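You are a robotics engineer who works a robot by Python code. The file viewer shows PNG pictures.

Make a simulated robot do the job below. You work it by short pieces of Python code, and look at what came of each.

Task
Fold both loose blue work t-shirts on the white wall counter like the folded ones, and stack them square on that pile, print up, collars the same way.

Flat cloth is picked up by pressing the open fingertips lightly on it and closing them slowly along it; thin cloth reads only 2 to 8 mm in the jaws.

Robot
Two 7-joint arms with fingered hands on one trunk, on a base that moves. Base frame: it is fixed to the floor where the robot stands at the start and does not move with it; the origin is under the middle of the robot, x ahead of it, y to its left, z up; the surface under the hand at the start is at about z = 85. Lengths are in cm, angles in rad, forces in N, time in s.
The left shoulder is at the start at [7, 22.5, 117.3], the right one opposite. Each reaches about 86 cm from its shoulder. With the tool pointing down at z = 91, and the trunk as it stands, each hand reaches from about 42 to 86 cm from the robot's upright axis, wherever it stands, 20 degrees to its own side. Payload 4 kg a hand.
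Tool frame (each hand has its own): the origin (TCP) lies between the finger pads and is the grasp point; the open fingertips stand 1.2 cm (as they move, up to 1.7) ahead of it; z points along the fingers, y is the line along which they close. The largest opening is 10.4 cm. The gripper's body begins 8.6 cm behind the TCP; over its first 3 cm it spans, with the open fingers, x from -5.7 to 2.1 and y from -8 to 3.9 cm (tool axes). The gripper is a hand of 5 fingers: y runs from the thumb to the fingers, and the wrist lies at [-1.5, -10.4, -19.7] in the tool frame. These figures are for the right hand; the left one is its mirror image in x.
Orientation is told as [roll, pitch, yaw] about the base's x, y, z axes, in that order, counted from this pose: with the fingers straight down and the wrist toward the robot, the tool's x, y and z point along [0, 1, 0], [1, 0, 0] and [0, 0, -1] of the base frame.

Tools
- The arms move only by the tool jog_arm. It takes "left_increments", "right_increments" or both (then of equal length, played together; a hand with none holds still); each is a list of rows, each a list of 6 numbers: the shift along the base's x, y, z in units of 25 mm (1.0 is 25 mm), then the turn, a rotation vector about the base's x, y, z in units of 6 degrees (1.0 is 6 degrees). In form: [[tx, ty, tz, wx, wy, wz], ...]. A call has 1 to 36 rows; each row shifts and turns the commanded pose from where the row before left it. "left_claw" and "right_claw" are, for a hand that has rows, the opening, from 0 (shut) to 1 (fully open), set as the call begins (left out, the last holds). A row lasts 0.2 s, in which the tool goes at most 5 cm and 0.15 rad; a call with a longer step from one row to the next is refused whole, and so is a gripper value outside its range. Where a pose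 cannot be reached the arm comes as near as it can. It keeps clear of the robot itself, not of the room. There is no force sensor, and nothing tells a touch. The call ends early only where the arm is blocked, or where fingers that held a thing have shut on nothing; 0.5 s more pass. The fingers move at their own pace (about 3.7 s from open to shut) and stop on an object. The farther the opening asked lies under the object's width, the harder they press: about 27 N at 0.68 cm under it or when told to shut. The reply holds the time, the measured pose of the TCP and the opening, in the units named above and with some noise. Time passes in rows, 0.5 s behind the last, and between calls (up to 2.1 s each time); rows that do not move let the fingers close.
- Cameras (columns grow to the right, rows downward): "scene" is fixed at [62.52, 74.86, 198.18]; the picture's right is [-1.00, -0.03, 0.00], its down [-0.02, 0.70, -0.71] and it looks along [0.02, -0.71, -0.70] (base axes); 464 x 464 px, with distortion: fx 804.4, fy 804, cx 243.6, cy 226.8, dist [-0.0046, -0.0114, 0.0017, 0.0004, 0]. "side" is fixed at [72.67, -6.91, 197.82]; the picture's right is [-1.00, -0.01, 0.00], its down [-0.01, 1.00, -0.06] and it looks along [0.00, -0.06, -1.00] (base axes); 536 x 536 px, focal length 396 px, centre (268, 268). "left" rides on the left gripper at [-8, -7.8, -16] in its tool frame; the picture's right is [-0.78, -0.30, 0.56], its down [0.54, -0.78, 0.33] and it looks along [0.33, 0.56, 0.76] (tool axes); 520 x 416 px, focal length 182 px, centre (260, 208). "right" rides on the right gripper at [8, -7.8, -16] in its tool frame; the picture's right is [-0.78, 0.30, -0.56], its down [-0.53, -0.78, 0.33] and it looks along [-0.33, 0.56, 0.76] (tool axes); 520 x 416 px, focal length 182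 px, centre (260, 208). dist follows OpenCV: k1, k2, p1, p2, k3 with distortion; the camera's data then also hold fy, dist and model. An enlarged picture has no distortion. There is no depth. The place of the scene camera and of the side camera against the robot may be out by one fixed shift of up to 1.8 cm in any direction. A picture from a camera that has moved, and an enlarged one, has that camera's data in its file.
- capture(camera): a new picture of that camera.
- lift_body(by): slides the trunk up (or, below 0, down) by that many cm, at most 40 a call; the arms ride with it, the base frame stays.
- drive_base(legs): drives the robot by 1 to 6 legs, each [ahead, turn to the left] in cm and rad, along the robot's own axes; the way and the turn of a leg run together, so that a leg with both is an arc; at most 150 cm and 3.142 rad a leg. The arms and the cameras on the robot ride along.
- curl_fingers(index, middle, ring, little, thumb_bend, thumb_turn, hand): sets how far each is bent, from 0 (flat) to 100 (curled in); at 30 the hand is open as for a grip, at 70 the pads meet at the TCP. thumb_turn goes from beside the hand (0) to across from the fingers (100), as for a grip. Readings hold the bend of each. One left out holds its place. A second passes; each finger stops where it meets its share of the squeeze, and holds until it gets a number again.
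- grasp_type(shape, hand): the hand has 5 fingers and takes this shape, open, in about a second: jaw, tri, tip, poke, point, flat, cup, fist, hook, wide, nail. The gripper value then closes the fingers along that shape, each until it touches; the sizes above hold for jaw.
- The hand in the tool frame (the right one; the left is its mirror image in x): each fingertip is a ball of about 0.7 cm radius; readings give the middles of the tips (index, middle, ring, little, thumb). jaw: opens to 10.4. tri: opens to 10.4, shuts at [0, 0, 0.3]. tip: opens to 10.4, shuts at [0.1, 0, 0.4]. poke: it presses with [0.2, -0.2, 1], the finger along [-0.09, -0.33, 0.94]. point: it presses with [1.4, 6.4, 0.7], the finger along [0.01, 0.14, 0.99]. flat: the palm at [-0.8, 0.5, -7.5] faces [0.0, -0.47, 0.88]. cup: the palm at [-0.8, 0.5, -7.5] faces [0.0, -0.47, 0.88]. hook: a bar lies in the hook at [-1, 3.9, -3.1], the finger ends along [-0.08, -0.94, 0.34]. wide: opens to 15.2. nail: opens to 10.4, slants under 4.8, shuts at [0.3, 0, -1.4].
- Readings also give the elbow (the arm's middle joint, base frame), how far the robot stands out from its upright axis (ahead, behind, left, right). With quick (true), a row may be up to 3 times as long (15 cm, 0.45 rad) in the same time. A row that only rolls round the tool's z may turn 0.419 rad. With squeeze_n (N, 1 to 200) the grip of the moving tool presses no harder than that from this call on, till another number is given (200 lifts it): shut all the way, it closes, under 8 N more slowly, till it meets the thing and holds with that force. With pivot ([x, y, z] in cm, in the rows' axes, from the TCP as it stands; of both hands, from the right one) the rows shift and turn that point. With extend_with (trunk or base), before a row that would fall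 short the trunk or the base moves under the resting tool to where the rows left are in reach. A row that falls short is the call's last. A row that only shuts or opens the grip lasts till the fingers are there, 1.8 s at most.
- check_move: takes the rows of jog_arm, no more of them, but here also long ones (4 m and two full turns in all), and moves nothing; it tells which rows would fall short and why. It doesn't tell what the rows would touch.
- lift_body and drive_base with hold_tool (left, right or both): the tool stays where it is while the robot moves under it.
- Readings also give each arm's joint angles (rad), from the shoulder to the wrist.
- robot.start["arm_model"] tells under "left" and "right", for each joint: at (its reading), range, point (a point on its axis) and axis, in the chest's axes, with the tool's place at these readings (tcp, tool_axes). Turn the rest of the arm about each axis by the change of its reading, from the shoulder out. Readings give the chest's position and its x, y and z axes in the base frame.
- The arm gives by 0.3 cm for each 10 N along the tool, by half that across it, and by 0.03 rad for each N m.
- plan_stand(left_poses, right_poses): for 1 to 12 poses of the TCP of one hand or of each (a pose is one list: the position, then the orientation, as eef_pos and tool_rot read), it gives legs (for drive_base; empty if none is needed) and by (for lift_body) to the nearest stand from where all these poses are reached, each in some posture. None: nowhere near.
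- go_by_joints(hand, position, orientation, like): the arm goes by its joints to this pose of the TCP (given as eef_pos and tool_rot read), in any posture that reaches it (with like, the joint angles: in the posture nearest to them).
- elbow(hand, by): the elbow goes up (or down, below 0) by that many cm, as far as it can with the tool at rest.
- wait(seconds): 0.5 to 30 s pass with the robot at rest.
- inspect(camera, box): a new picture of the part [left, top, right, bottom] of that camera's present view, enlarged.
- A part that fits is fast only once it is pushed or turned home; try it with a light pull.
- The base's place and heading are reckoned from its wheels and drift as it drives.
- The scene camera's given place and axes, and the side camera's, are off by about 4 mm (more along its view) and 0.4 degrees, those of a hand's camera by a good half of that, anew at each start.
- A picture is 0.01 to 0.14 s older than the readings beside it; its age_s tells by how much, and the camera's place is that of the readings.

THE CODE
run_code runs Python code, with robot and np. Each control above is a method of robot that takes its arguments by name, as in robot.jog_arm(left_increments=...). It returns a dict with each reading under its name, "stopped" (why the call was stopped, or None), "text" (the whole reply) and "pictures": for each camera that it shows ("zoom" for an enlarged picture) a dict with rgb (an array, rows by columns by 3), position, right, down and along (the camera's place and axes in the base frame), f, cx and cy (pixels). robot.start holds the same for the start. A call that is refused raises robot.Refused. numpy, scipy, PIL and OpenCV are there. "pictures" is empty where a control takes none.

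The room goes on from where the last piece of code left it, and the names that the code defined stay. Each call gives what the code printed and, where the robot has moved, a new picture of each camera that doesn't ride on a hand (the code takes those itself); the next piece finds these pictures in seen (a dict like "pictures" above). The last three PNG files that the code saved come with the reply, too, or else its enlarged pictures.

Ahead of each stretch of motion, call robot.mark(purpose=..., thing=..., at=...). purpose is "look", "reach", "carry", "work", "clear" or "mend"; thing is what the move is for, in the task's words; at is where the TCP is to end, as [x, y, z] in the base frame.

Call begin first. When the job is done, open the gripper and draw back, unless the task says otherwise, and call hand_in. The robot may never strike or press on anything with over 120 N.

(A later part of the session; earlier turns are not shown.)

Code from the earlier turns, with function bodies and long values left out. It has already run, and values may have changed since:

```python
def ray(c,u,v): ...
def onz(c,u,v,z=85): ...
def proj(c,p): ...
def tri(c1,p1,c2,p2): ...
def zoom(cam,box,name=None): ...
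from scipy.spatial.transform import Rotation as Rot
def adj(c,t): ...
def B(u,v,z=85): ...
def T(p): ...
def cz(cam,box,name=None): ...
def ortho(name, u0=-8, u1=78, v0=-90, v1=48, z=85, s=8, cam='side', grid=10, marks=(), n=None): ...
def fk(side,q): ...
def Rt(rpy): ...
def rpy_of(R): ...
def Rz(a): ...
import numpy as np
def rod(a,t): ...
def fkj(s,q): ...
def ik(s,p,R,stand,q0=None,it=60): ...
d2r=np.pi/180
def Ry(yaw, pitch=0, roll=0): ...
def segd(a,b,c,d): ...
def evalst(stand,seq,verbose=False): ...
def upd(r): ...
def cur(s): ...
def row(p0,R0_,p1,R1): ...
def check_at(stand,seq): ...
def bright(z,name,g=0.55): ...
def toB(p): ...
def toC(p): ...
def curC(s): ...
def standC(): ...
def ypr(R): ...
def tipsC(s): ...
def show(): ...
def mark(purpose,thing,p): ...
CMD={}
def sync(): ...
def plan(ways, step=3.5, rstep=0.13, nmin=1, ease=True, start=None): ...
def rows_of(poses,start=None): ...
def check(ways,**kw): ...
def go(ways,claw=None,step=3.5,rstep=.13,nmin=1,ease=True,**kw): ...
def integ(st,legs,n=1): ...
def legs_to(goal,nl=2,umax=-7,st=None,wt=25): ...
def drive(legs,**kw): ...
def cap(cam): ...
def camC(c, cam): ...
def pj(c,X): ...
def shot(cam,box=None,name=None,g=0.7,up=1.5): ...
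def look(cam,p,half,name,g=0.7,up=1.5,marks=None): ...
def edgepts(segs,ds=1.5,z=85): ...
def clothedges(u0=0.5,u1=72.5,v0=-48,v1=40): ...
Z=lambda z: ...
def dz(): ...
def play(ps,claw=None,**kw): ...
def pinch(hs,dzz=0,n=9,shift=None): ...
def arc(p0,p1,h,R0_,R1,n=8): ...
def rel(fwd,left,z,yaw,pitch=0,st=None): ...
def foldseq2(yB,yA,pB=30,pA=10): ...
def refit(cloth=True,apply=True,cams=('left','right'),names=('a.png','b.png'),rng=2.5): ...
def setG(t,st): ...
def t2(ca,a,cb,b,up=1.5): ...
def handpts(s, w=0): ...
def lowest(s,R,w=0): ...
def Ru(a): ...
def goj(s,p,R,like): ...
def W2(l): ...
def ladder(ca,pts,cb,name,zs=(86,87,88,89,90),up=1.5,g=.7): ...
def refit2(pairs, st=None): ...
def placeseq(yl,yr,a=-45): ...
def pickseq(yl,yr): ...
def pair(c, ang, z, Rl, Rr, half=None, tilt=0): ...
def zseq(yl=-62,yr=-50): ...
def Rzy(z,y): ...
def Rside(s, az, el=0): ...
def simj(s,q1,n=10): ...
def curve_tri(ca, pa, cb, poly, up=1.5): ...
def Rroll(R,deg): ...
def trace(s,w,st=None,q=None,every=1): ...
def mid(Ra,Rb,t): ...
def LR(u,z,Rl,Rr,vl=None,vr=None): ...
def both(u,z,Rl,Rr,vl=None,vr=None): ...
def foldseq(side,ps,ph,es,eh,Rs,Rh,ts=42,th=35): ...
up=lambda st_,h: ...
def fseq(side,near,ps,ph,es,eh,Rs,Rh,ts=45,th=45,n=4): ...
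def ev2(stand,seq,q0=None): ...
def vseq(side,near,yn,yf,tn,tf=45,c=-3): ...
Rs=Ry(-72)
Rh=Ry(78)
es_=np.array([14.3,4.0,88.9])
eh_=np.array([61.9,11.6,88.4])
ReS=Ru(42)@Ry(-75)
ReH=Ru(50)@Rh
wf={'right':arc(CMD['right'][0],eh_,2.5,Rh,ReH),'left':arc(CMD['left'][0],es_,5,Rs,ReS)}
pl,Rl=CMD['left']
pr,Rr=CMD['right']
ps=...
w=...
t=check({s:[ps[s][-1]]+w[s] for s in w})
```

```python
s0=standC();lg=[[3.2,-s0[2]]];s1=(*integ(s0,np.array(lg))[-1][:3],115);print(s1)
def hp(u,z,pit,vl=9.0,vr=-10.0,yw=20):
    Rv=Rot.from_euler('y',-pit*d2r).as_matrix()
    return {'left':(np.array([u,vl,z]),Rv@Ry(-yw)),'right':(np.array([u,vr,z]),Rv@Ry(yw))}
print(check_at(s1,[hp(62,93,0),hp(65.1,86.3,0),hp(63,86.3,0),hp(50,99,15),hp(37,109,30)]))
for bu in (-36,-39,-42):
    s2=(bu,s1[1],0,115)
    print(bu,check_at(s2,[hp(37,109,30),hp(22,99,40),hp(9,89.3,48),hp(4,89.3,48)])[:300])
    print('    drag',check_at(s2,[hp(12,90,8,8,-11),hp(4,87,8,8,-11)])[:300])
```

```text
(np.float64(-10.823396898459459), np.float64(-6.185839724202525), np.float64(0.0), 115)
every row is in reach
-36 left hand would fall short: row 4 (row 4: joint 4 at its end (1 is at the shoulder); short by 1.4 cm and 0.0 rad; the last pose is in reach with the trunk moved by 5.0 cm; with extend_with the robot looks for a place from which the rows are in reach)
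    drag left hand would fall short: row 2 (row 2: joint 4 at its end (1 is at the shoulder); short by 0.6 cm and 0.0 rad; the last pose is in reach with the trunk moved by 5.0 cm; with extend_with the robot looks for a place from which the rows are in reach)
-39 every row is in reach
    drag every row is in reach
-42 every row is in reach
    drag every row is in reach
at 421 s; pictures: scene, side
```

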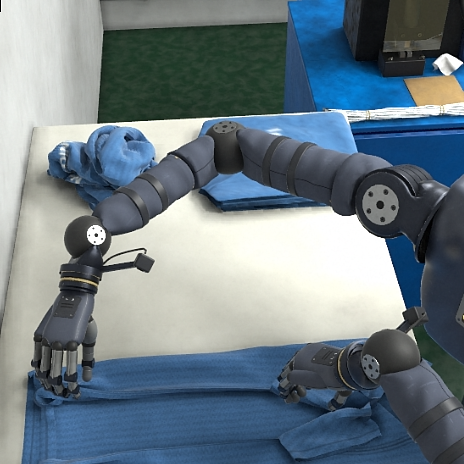

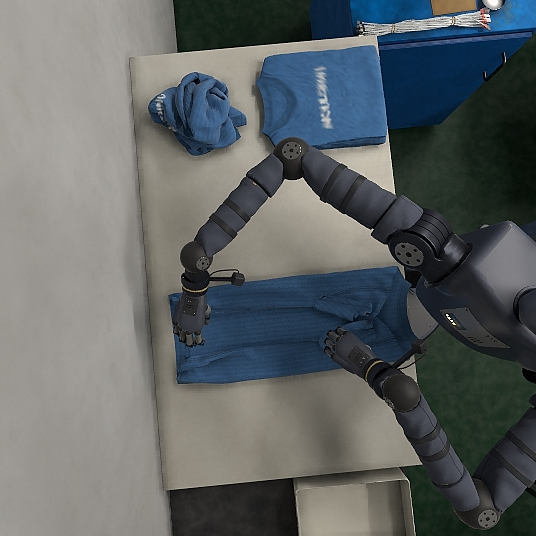

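```python
show()
w={'left':[((43,13,96),Ry(-22))],'right':[((55,-11,96),Ry(25))]}
t=check(w);print(t)
if 'every row' in t:
    mark('reach','blue t-shirt hem corners',(65.1,9,86.3))
    go(w,claw={'left':4.6,'right':4.6})
    s0=standC();lg=[[3.2,round(-s0[2],3)]]
    r=drive(lg,hold_tool='both');print([l for l in r['text'].split('\n') if 'short' in l])
    show()
    cL=shot('left',None,'a.png');cR=shot('right',None,'b.png')
    ortho('c.png',-8,74,-32,30,z=85.8,s=10,grid=5)
```

```text
t 421.3 stopped None stand [-13.75  -7.29  41.43 114.98]
  left [20.93  2.95 97.12] [-44.91   0.17   0.  ] w 3.54 q [1.428, 0.138, -1.389, 2.002, 1.286, -1.162, 0.361]
  right [56.98 -3.06 96.05] [68.07 23.32  9.  ] w 3.56 q [0.452, 1.408, -0.461, 1.546, 2.194, -0.733, -0.756]
every row is in reach
[]
t 429.9 stopped None stand [-10.61  -5.97  -0.57 114.98]
  left [43.09 12.59 96.1 ] [-22.74  -0.     0.  ] w 4.58 q [1.555, 1.011, -1.522, 2.016, 1.173, -1.089, 0.71]
  right [ 55.01 -11.4   96.13] [24.76 -0.29 -0.11] w 4.58 q [1.152, 0.288, -0.852, 1.405, 0.782, -1.431, 0.356]
at 430 s; pictures: scene, side, a.png, b.png, c.png
```

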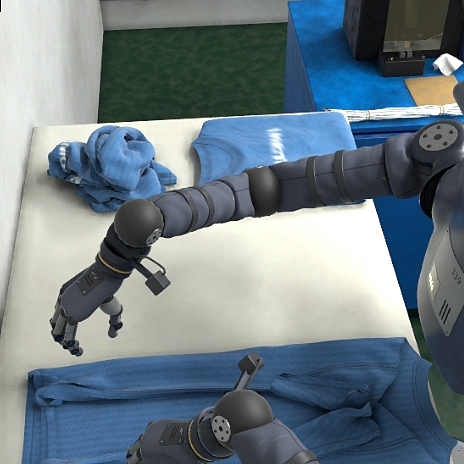

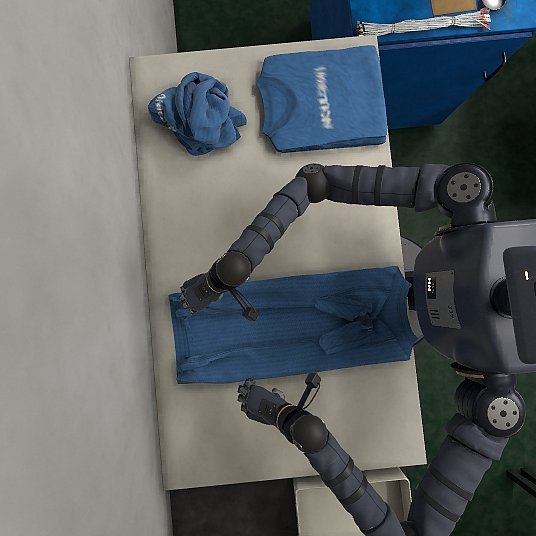

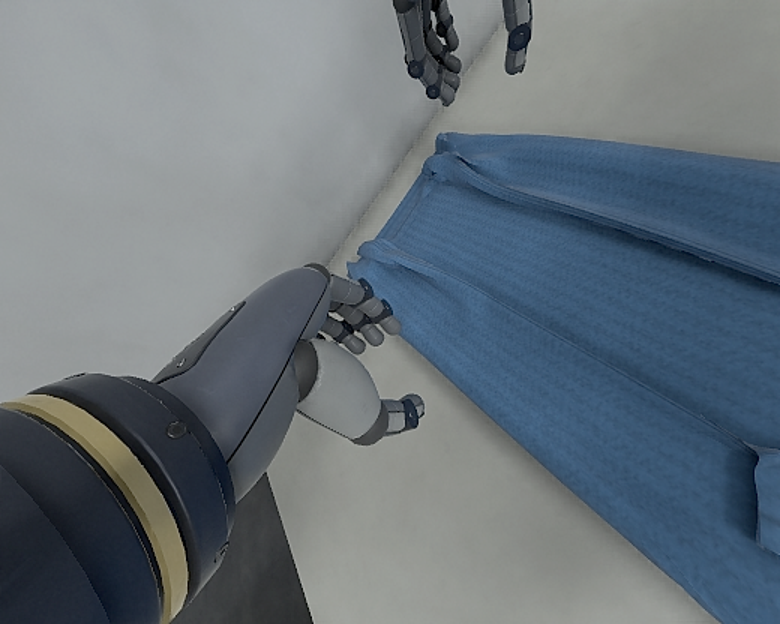

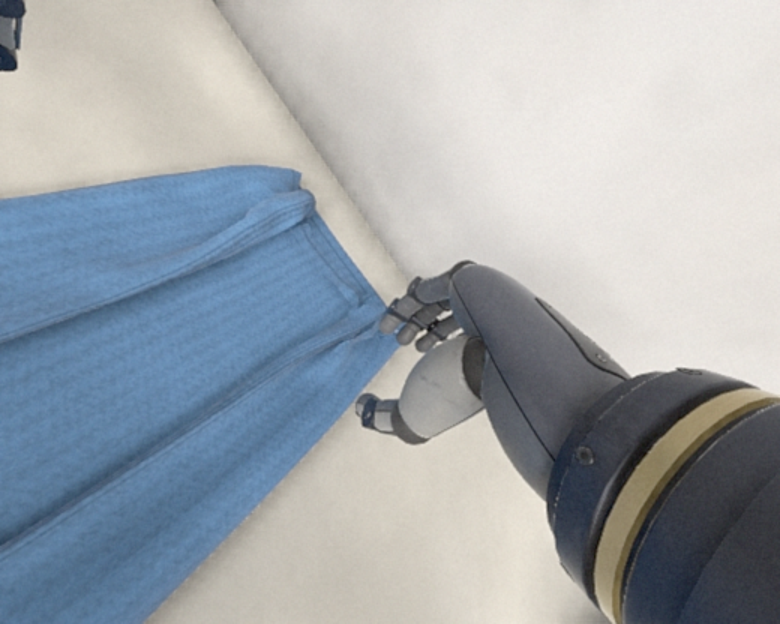

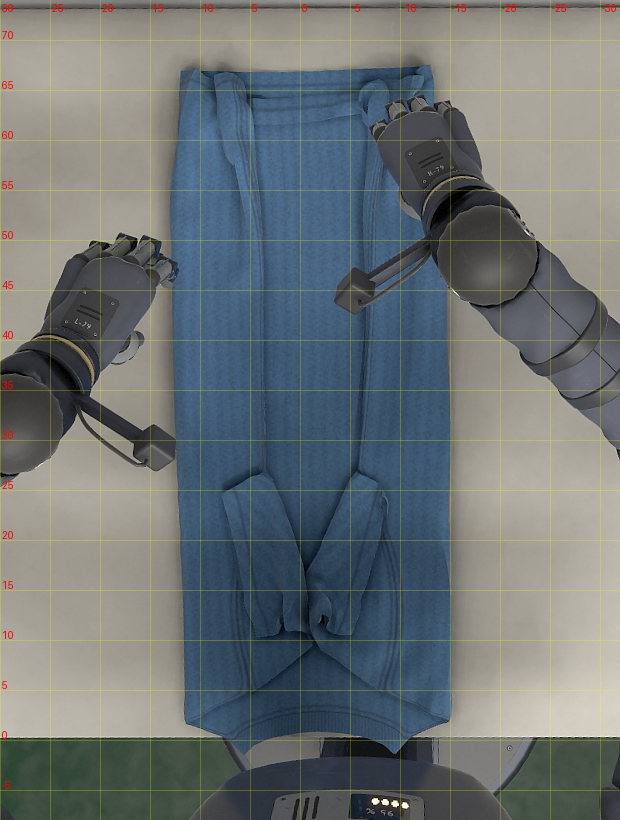

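```python
pairs=[(onz(cL,760/1.5,447/1.5,86.3),(26.7,3.7)),(onz(cL,762/1.5,548/1.5,86.3),(25,7.8)),(onz(cL,440/1.5,135/1.5,86.3),(67.4,-13)),(onz(cR,298/1.5,172/1.5,86.3),(67,12))]
print(pairs)
```

```text
[(array([26.91,  3.15, 86.3 ]), (26.7, 3.7)), (array([24.57,  7.63, 86.3 ]), (25, 7.8)), (array([ 67.35, -12.89,  86.3 ]), (67.4, -13)), (array([67.21, 10.38, 86.3 ]), (67, 12))]
at 430 s; pictures: none, as the robot has not moved
```

```python
def Rv(pit): return Rot.from_euler('y',-pit*d2r).as_matrix()
RLh=Rv(-4)@Ry(-20);RRh=Rv(-4)@Ry(20)
pl=np.array([64.9,8.7,86.25]);pr=np.array([65.3,-9.7,86.25])
wa={'left':[(pl+[-3,0.5,6],RLh),(pl+Z(2),RLh),(pl,RLh)],'right':[(pr+[-2,0,6],RRh),(pr+Z(2),RRh),(pr,RRh)]}
print(lowest('left',RLh,4.6))
t=check(wa);print(t)
if 'every row' in t:
    go(wa,step=3.0);dz()
    hz=lambda R:-2.1*np.array([R[0,1],R[1,1],0])
    pinch(['left','right'],0,9,shift={'left':hz(RLh),'right':hz(RRh)});dz()
    cL=look('left',CMD['left'][0],7,'a.png');cR=look('right',CMD['right'][0],7,'b.png')
    cS=look('scene',(62,-3,87),14,'c.png')
```

```text
(np.float64(-1.33), 1)
every row is in reach
   left meas-cmd [-0.09  0.04  0.16] z 86.41 w 4.6 tips z [ 0.45  0.42  0.03 -1.21  0.2 ]
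   right meas-cmd [-0.07  0.04  0.26] z 86.51 w 4.58 tips z [ 0.35  0.43  0.02 -1.16  0.3 ]
   left meas-cmd [-0.01  0.01  0.36] z 86.61 w 0.0 tips z [ 0.52  0.58  0.13 -1.15  0.37]
   right meas-cmd [0.01 0.15 0.44] z 86.69 w 0.0 tips z [ 0.44  0.43  0.11 -1.22  0.39]
at 436 s; pictures: scene, side, a.png, b.png, c.png
```

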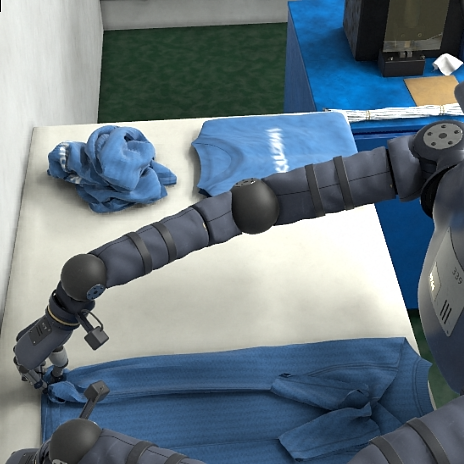

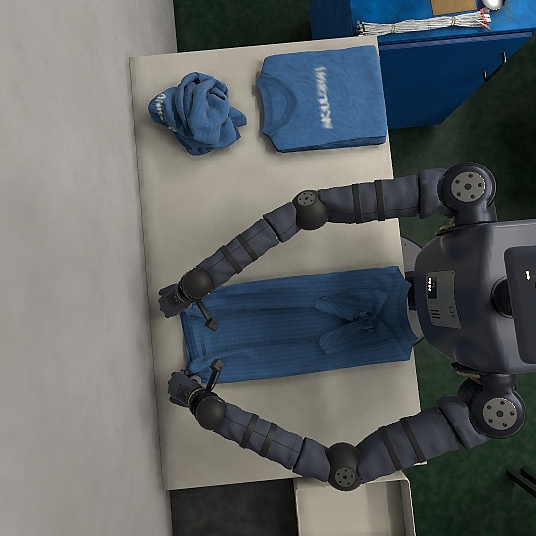

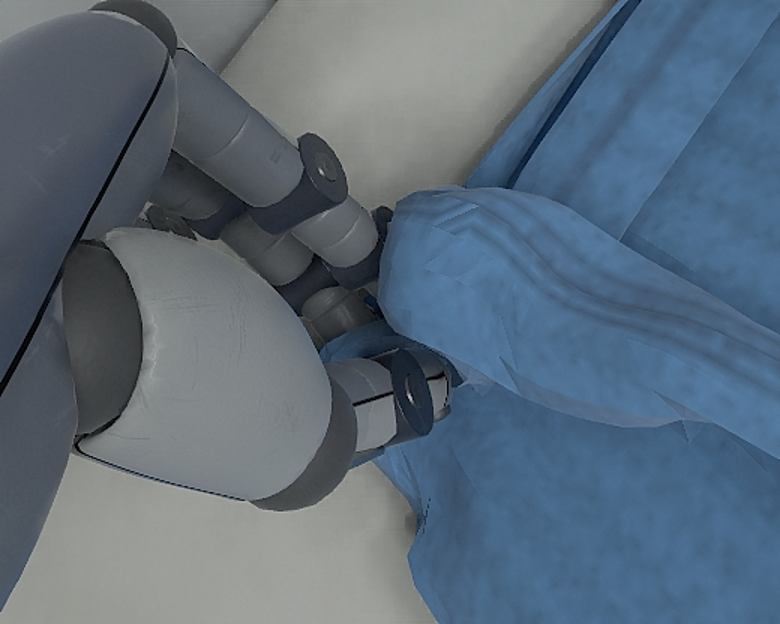

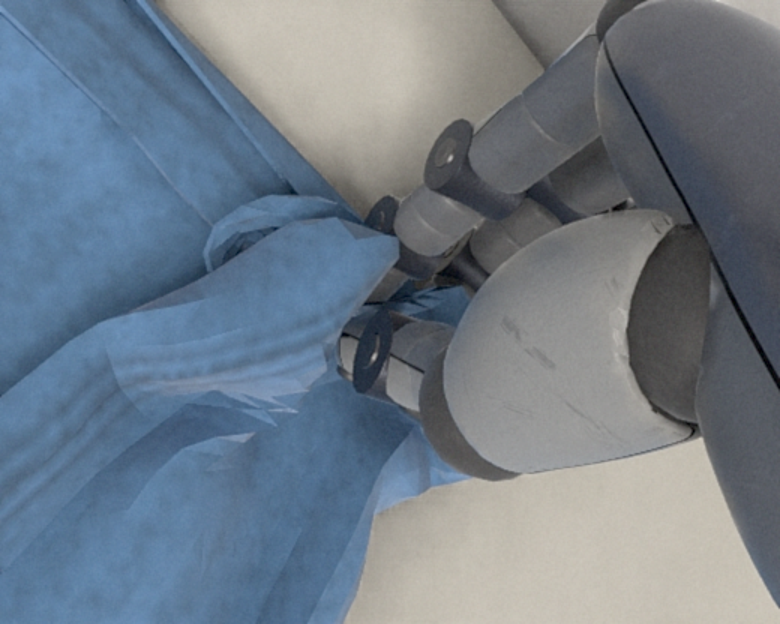

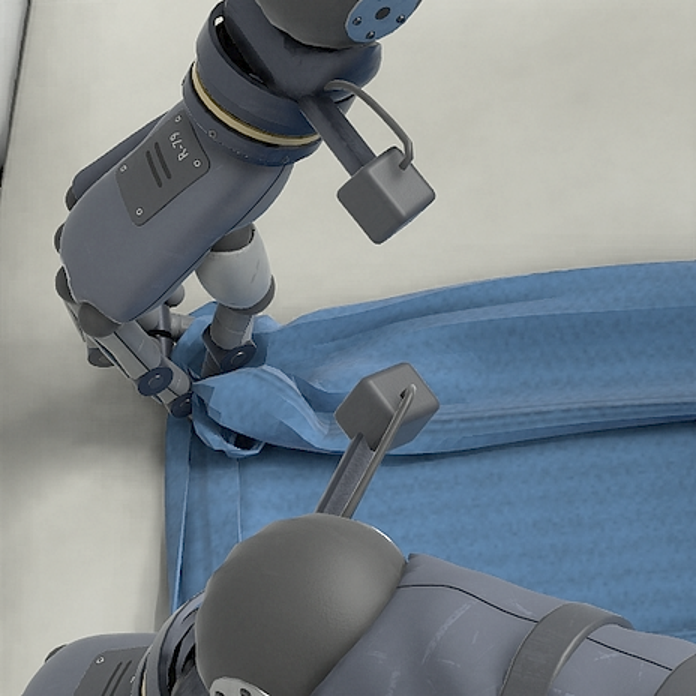

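```python
def hpw(u,z,pit,c=-0.5,half=9.9,yw=20): return (((u,c+half,z),Rv(pit)@Ry(-yw)),((u,c-half,z),Rv(pit)@Ry(yw)))
w=W2([hpw(61,90,0),hpw(50,99.5,15,-0.8),hpw(37.5,109,30,-1.0)])
t=check(w);print(t)
if 'every row' in t:
    mark('work','blue t-shirt: fold it in half',(8,8.3,89.3))
    go(w,step=2.5);show()
    cL=shot('left',None,'a.png');cR=shot('right',None,'b.png')
    cS=shot('scene',[110,180,394,464],'c.png')
```

```text
every row is in reach
t 440.0 stopped None stand [-10.61  -5.97  -0.45 115.15]
  left [ 37.48   8.86 109.02] [-22.74  28.02  11.4 ] w 0.0 q [1.7, 1.059, -1.422, 2.499, 0.714, -1.318, 1.143]
  right [ 37.47 -10.94 109.01] [ 22.64  28.19 -11.12] w 0.0 q [1.326, 0.529, -1.075, 2.388, 0.504, -1.754, 1.019]
at 441 s; pictures: scene, side, a.png, b.png, c.png
```

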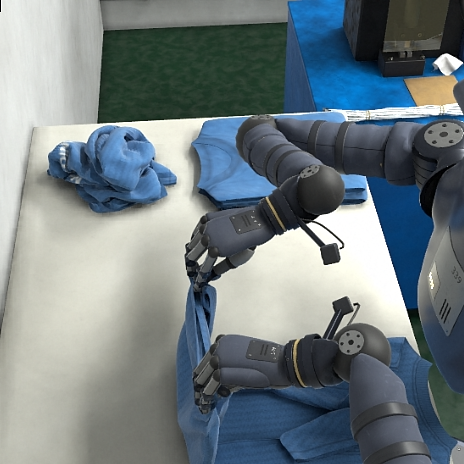

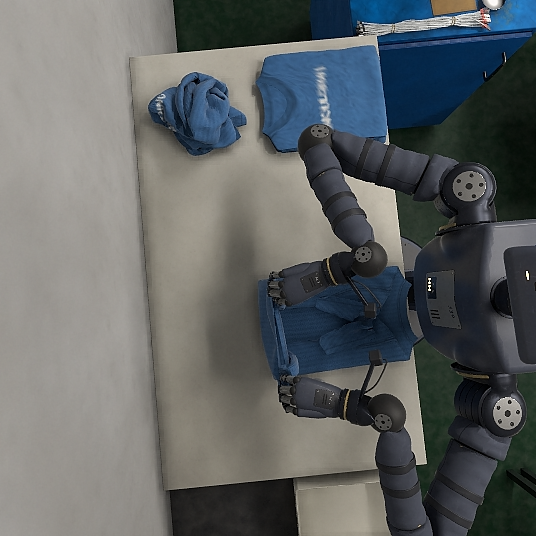

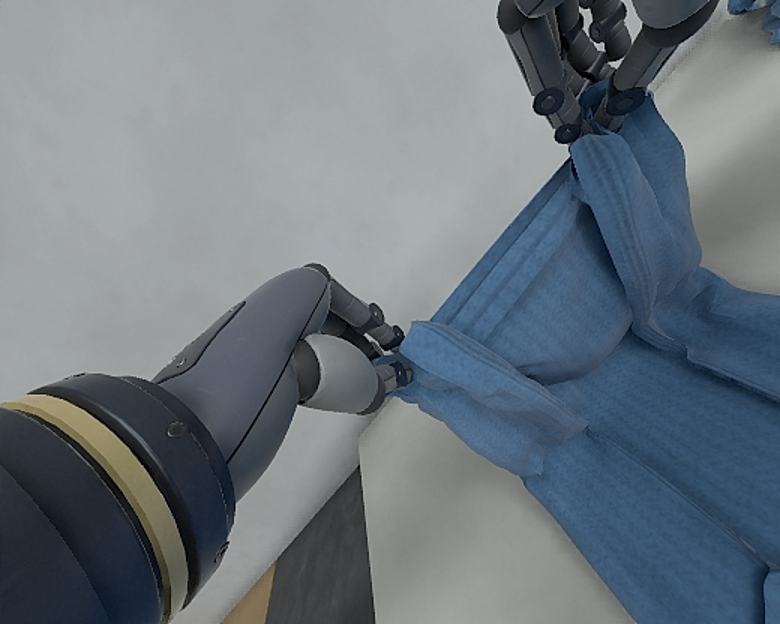

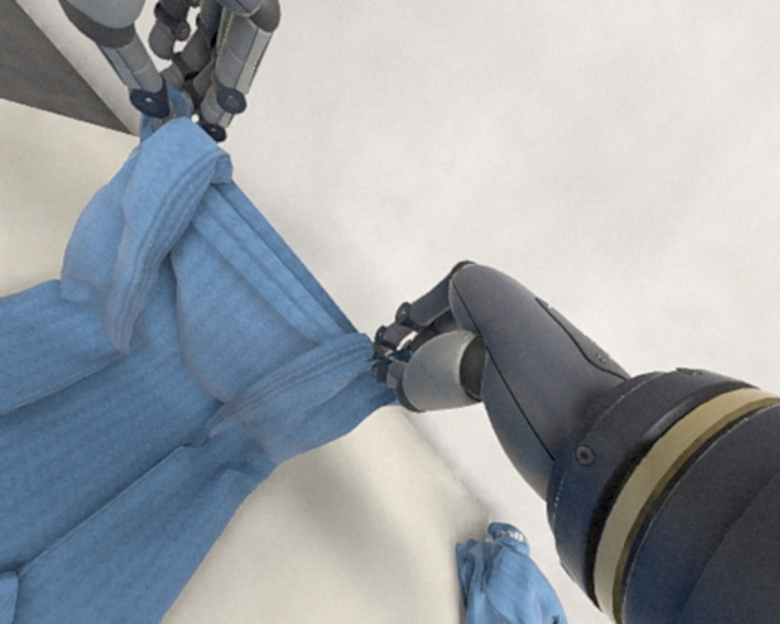

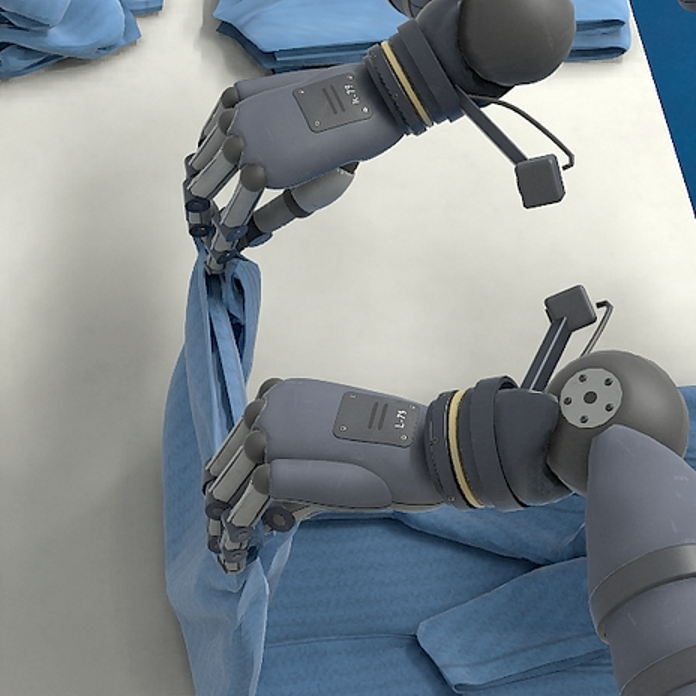

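```python
r=drive([[-29,0]],hold_tool='both');print([l for l in r['text'].split('\n') if 'short' in l]);show()
w=W2([hpw(23,99.5,40,-1.3),hpw(11,90.3,48,-1.5)])
t=check(w);print(t)
if 'every row' in t:
    go(w,step=2.5);show()
    cL=shot('left',None,'a.png');cR=shot('right',None,'b.png')
    ortho('c.png',-12,50,-32,30,z=86.5,s=12,grid=5)
```

```text
[]
t 449.2 stopped None stand [-38.93  -5.75  -0.22 114.9 ]
  left [ 37.99   9.24 109.01] [-22.45  28.02  11.4 ] w 0.0 q [1.653, 0.599, -1.499, 1.346, 0.866, -0.759, 0.635]
  right [ 38.06 -10.48 108.95] [ 23.04  28.07 -11.12] w 0.0 q [1.419, 0.298, -1.086, 1.25, 0.583, -0.99, 0.527]
every row is in reach
t 452.9 stopped None stand [-38.93  -5.75  -0.22 114.86]
  left [10.93  8.4  90.4 ] [-28.36  44.18  20.51] w 0.0 q [0.922, 0.991, -1.609, 2.335, -0.604, -1.187, 1.44]
  right [ 10.9  -11.37  90.33] [ 28.88  44.29 -21.03] w 0.0 q [0.667, 0.656, -1.342, 2.253, -0.604, -1.264, 1.126]
at 454 s; pictures: scene, side, a.png, b.png, c.png
```

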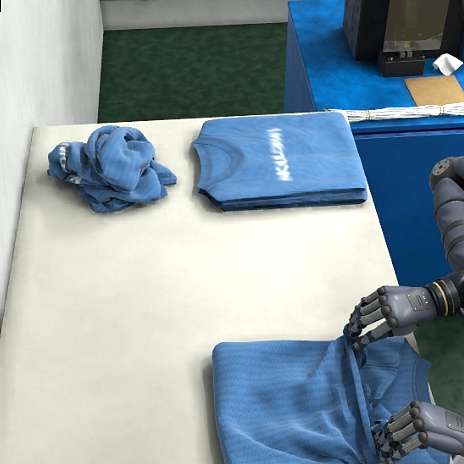

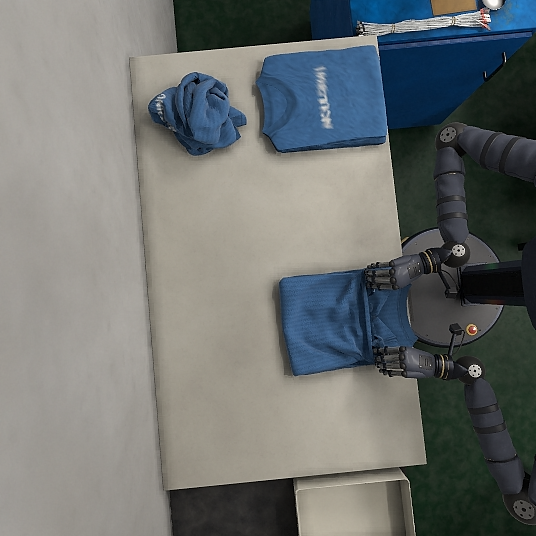

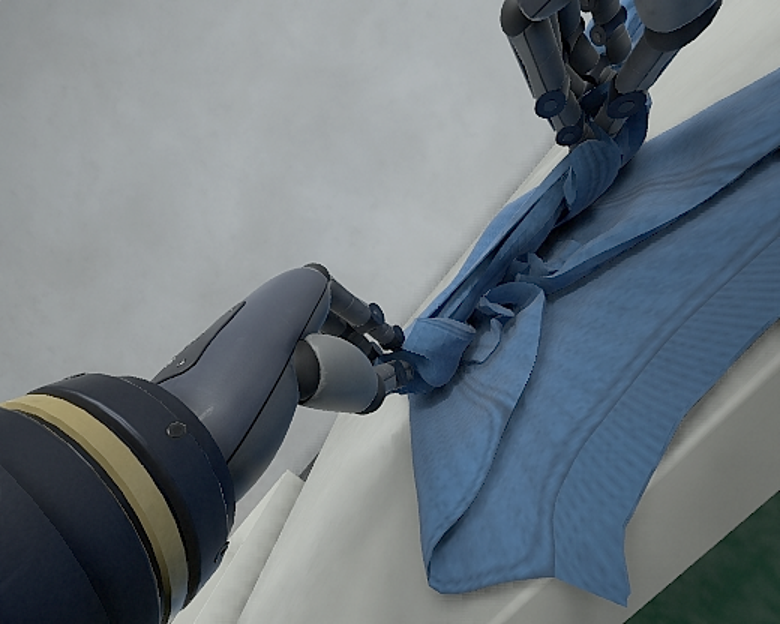

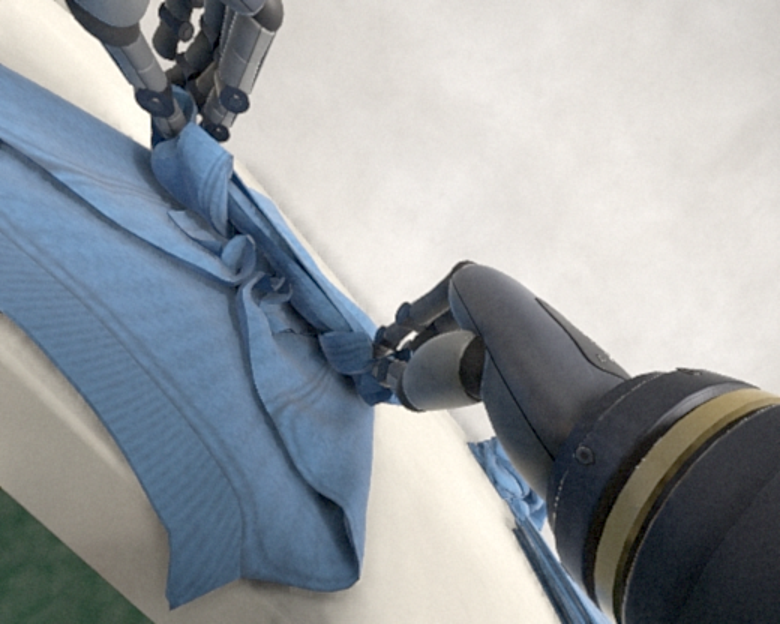

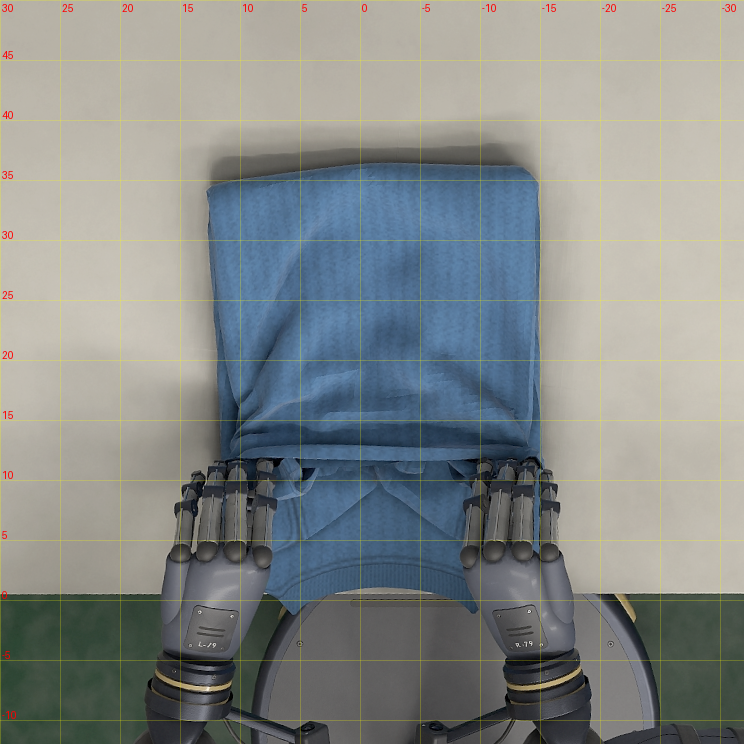

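```python
RLe=Rv(48)@Ry(-20);RRe=Rv(48)@Ry(20)
w={'left':[((8,8.6,91.2),RLe),((5.4,8.7,90.0),RLe)],'right':[((7.5,-11.6,91.2),RRe),((4.4,-11.7,90.0),RRe)]}
t=check(w);print(t,lowest('left',RLe,0),lowest('left',RLe,3.3))
if 'every row' in t:
    go(w,step=1.5);show()
    cL=shot('left',None,'a.png');cS=shot('scene',[190,270,464,464],'b.png')
    ortho('c.png',-12,50,-32,30,z=86.5,s=12,grid=5)
```

```text
every row is in reach (np.float64(-1.42), 4) (np.float64(-2.58), 4)
t 456.5 stopped None stand [-38.93  -5.75  -0.22 114.86]
  left [ 5.36  8.67 90.07] [-28.36  44.18  20.4 ] w 0.0 q [0.824, 1.037, -1.667, 2.468, -0.738, -1.29, 1.426]
  right [  4.38 -11.78  90.05] [ 28.88  44.29 -21.03] w 0.0 q [0.569, 0.682, -1.435, 2.403, -0.756, -1.388, 1.105]
at 457 s; pictures: scene, side, a.png, b.png, c.png
```

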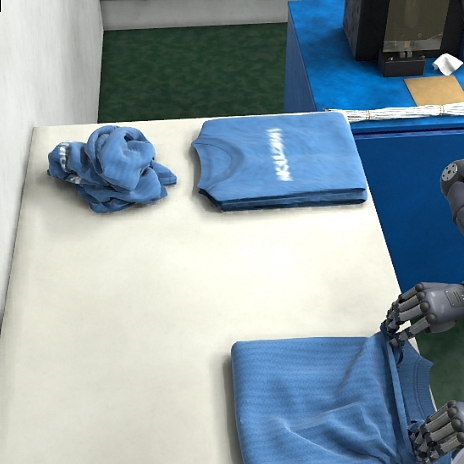

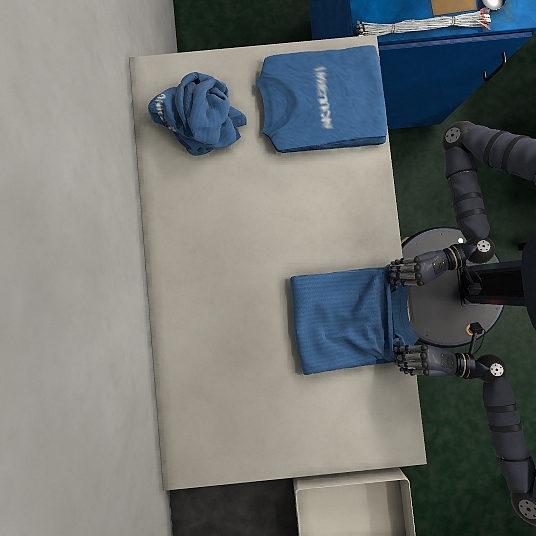

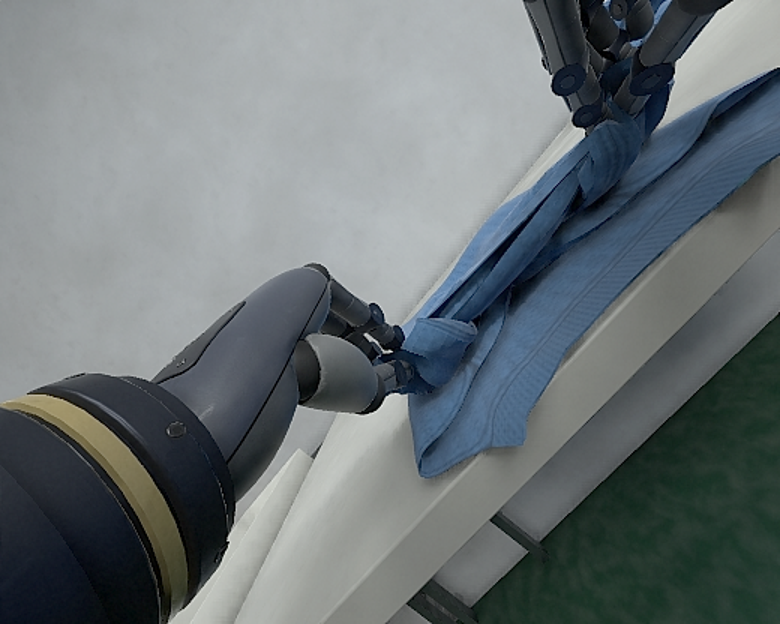

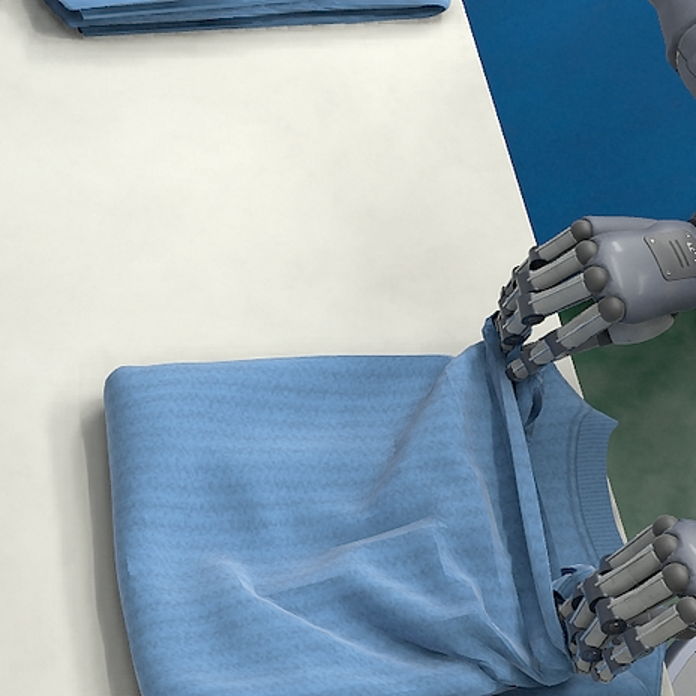

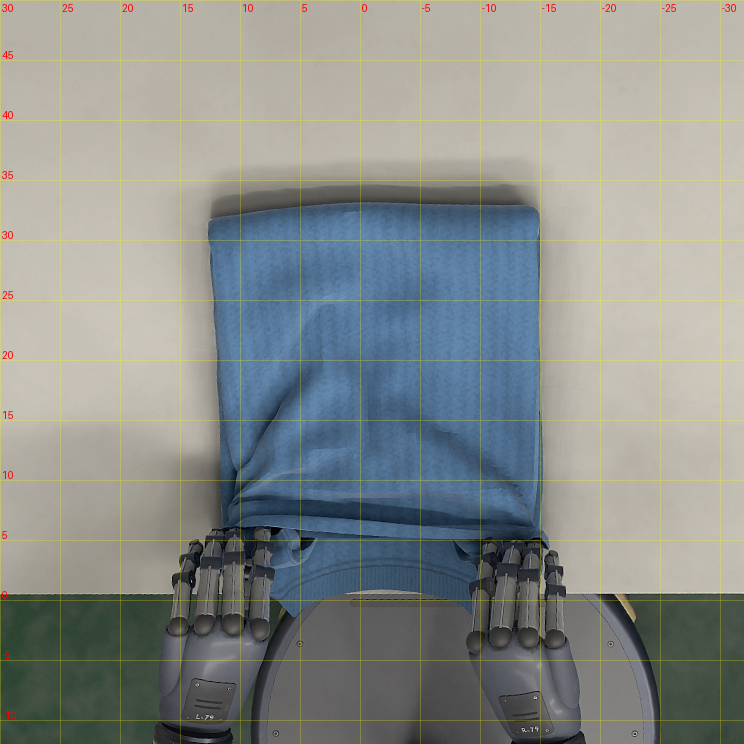

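```python
mark('clear','blue t-shirt',(6,14,97))
pl,Rl=CMD['left'];pr,Rr=CMD['right']
ps={'left':[(pl+np.array([-0.12*k,0,0.04*k]),Rl) for k in range(1,6)],'right':[(pr+np.array([-0.12*k,0,0.04*k]),Rr) for k in range(1,6)]}
w={'left':[(pl+[-3.2,0.5,1.2],Rl),((5,14,97),Ry(-25,25))],'right':[(pr+[-2.8,-0.5,1.2],Rr),((5,-17,97),Ry(25,25))]}
t=check({s:[ps[s][-1]]+w[s] for s in w});print(t)
if 'every row' in t:
    play(ps,claw={'left':3.3,'right':3.3})
    go(w,step=2.0);show()
    cL=shot('left',None,'a.png');cS=shot('scene',[190,270,464,464],'b.png')
    ortho('c.png',-12,50,-32,30,z=86.5,s=12,grid=5)
```

```text
left hand would fall short: row 2, 3, 4, 5, 6 (row 2: joint 4 at its end (1 is at the shoulder); short by 2.2 cm and 0.052 rad; the last pose is in reach with the trunk moved by 5.0 cm; with extend_with the robot looks for a place from which the rows are in reach)
right hand would fall short: row 2, 3, 4, 5, 6 (row 2: joint 4 at its end (1 is at the shoulder); short by 0.4 cm and 0.017 rad; the last pose is in reach with the trunk moved by 5.0 cm; with extend_with the robot looks for a place from which the rows are in reach)
at 457 s; pictures: scene, side
```

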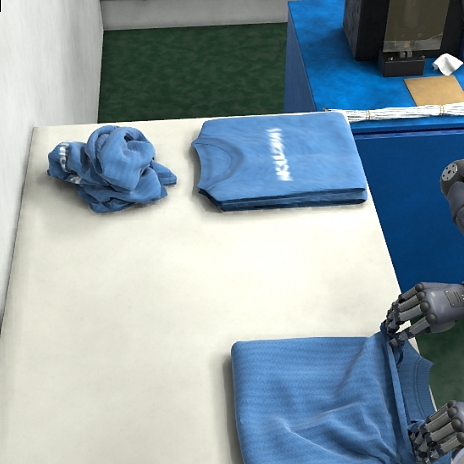

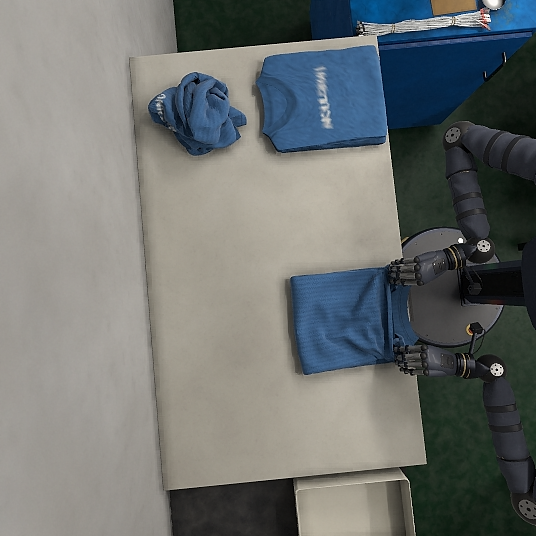

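```python
def gr(u,z,rot=0,A=45,e=10,c=-1.6,half=10.2):
    return {'left':(np.array([u,c+half,z]),Rv(rot)@Ry(-A,90-e)),'right':(np.array([u,c-half,z]),Rv(rot)@Ry(A,90-e))}
def outw(st_,d): return {s:(st_[s][0]-d*st_[s][1][:,2],st_[s][1]) for s in st_}
rel_=[{'left':(pl+[-3.2,0.5,1.2],Rl),'right':(pr+[-2.8,-0.5,1.2],Rr)},hp(10,92,10,8.5,-11.5),hp(10,87,10,8.5,-11.5),hp(2.5,87,10,8.5,-11.5)]
grip=[hp(-2,93,40,14,-17,35),outw(gr(-2.4,85.8),8),gr(-2.4,85.8),gr(5,105,-40),gr(15,122,-80)]
v0=standC()[1]
for bu,ch in [(-43,115),(-45,115),(-39,121),(-43,120),(-46,110)]:
    print(bu,ch,check_at((bu,v0,0,ch),rel_+grip)[:500])
```

```text
-43 115 left hand would fall short: row 5, 6 (row 5: joint 4 at its end (1 is at the shoulder); short by 5.4 cm and 0.332 rad; another posture of the arm reaches the last pose; with extend_with the robot looks for a place from which the rows are in reach)
right hand would fall short: row 5, 6 (row 5: joint 4 at its end (1 is at the shoulder); short by 4.1 cm and 0.244 rad; another posture of the arm reaches the last pose; with extend_with the robot looks for a place from which the rows are in reach)
-45 115 left hand would fall short: row 5, 6 (row 5: joint 4 at its end (1 is at the shoulder); short by 3.4 cm and 0.192 rad; another posture of the arm reaches the last pose; with extend_with the robot looks for a place from which the rows are in reach)
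right hand would fall short: row 5, 6 (row 5: joint 4 at its end (1 is at the shoulder); short by 2.5 cm and 0.14 rad; another posture of the arm reaches the last pose; with extend_with the robot looks for a place from which the rows are in reach)
-39 121 left hand would fall short: row 5, 6 (row 5: joint 4 at its end (1 is at the shoulder); short by 5.1 cm and 0.314 rad; another posture of the arm reaches the last pose; with extend_with the robot looks for a place from which the rows are in reach)
right hand would fall short: row 5, 6 (row 5: joint 4 at its end (1 is at the shoulder); short by 3.4 cm and 0.192 rad; another posture of the arm reaches the last pose; with extend_with the robot looks for a place from which the rows are in reach)
-43 120 right hand would fall short: row 5 (row 5: joint 4 at its end (1 is at the shoulder); short by 0.6 cm and 0.035 rad; another posture of the arm reaches the last pose; with extend_with the robot looks for a place from which the rows are in reach)
-46 110 left hand would fall short: row 5, 6 (row 5: joint 4 at its end (1 is at the shoulder); short by 4.3 cm and 0.262 rad; another posture of the arm reaches the last pose; with extend_with the robot looks for a place from which the rows are in reach)
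right hand would fall short: row 5, 6, 7 (row 5: joint 4 at its end (1 is at the shoulder); short by 3.4 cm and 0.209 rad; another posture of the arm reaches the last pose; with extend_with the robot looks for a place from which the rows are in reach)
at 457 s; pictures: scene, side
```

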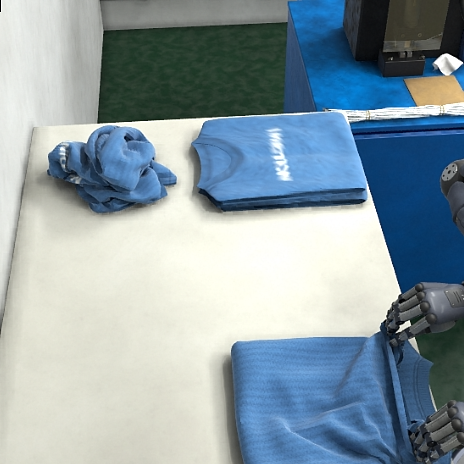

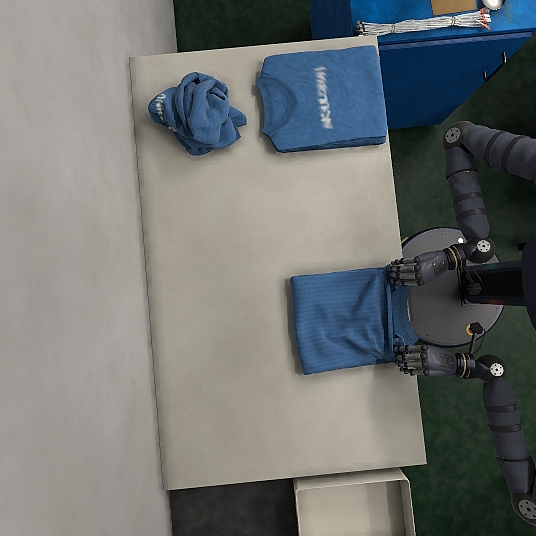

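```python
u0=standC()[0]
for bu,ch in [(u0,124),(u0,127),(-43,122),(-43,125)]:
    print(bu,ch,check_at((bu,v0,0,ch),rel_+grip)[:500])
```

```text
-38.9339123022897 124 every row is in reach
-38.9339123022897 127 every row is in reach
-43 122 every row is in reach
-43 125 every row is in reach
at 457 s; pictures: scene, side
```

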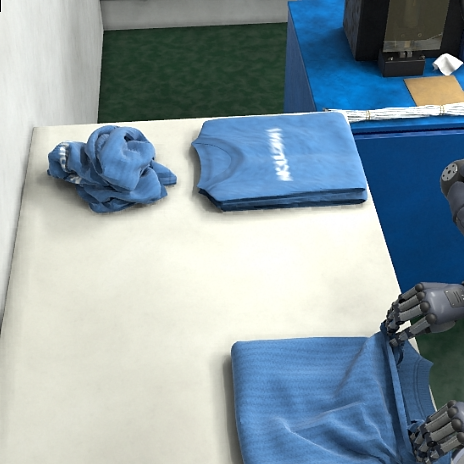

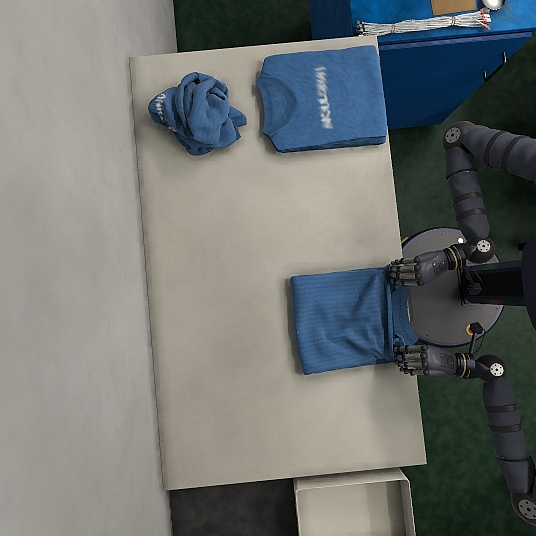

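```python
upd(robot.lift_body(by=11,hold_tool='both'));sync()
pl,Rl=CMD['left'];pr,Rr=CMD['right']
ps={'left':[(pl+np.array([-0.12*k,0,0.04*k]),Rl) for k in range(1,6)],'right':[(pr+np.array([-0.12*k,0,0.04*k]),Rr) for k in range(1,6)]}
w={'left':[(pl+[-3.2,0.5,1.2],Rl),((6,13,96),Ry(-25,20))],'right':[(pr+[-2.8,-0.5,1.2],Rr),((6,-16,96),Ry(25,20))]}
t=check({s:[ps[s][-1]]+w[s] for s in w});print(t)
if 'every row' in t:
    play(ps,claw={'left':3.3,'right':3.3})
    go(w,step=2.0);show()
    cL=shot('left',None,'a.png');cS=shot('scene',[190,270,464,464],'b.png')
    ortho('c.png',-12,50,-32,30,z=86.5,s=12,grid=5)
```

```text
every row is in reach
t 462.4 stopped None stand [-38.93  -5.75  -0.22 125.94]
  left [ 5.95 13.04 96.1 ] [-25.2   20.23   0.23] w 3.36 q [1.086, 1.278, -1.655, 2.351, 0.061, -0.71, 1.314]
  right [  5.99 -16.04  96.15] [24.87 20.23  0.  ] w 3.2 q [0.785, 0.955, -1.321, 2.353, 0.101, -1.03, 1.15]
at 462 s; pictures: scene, side, a.png, b.png, c.png
```

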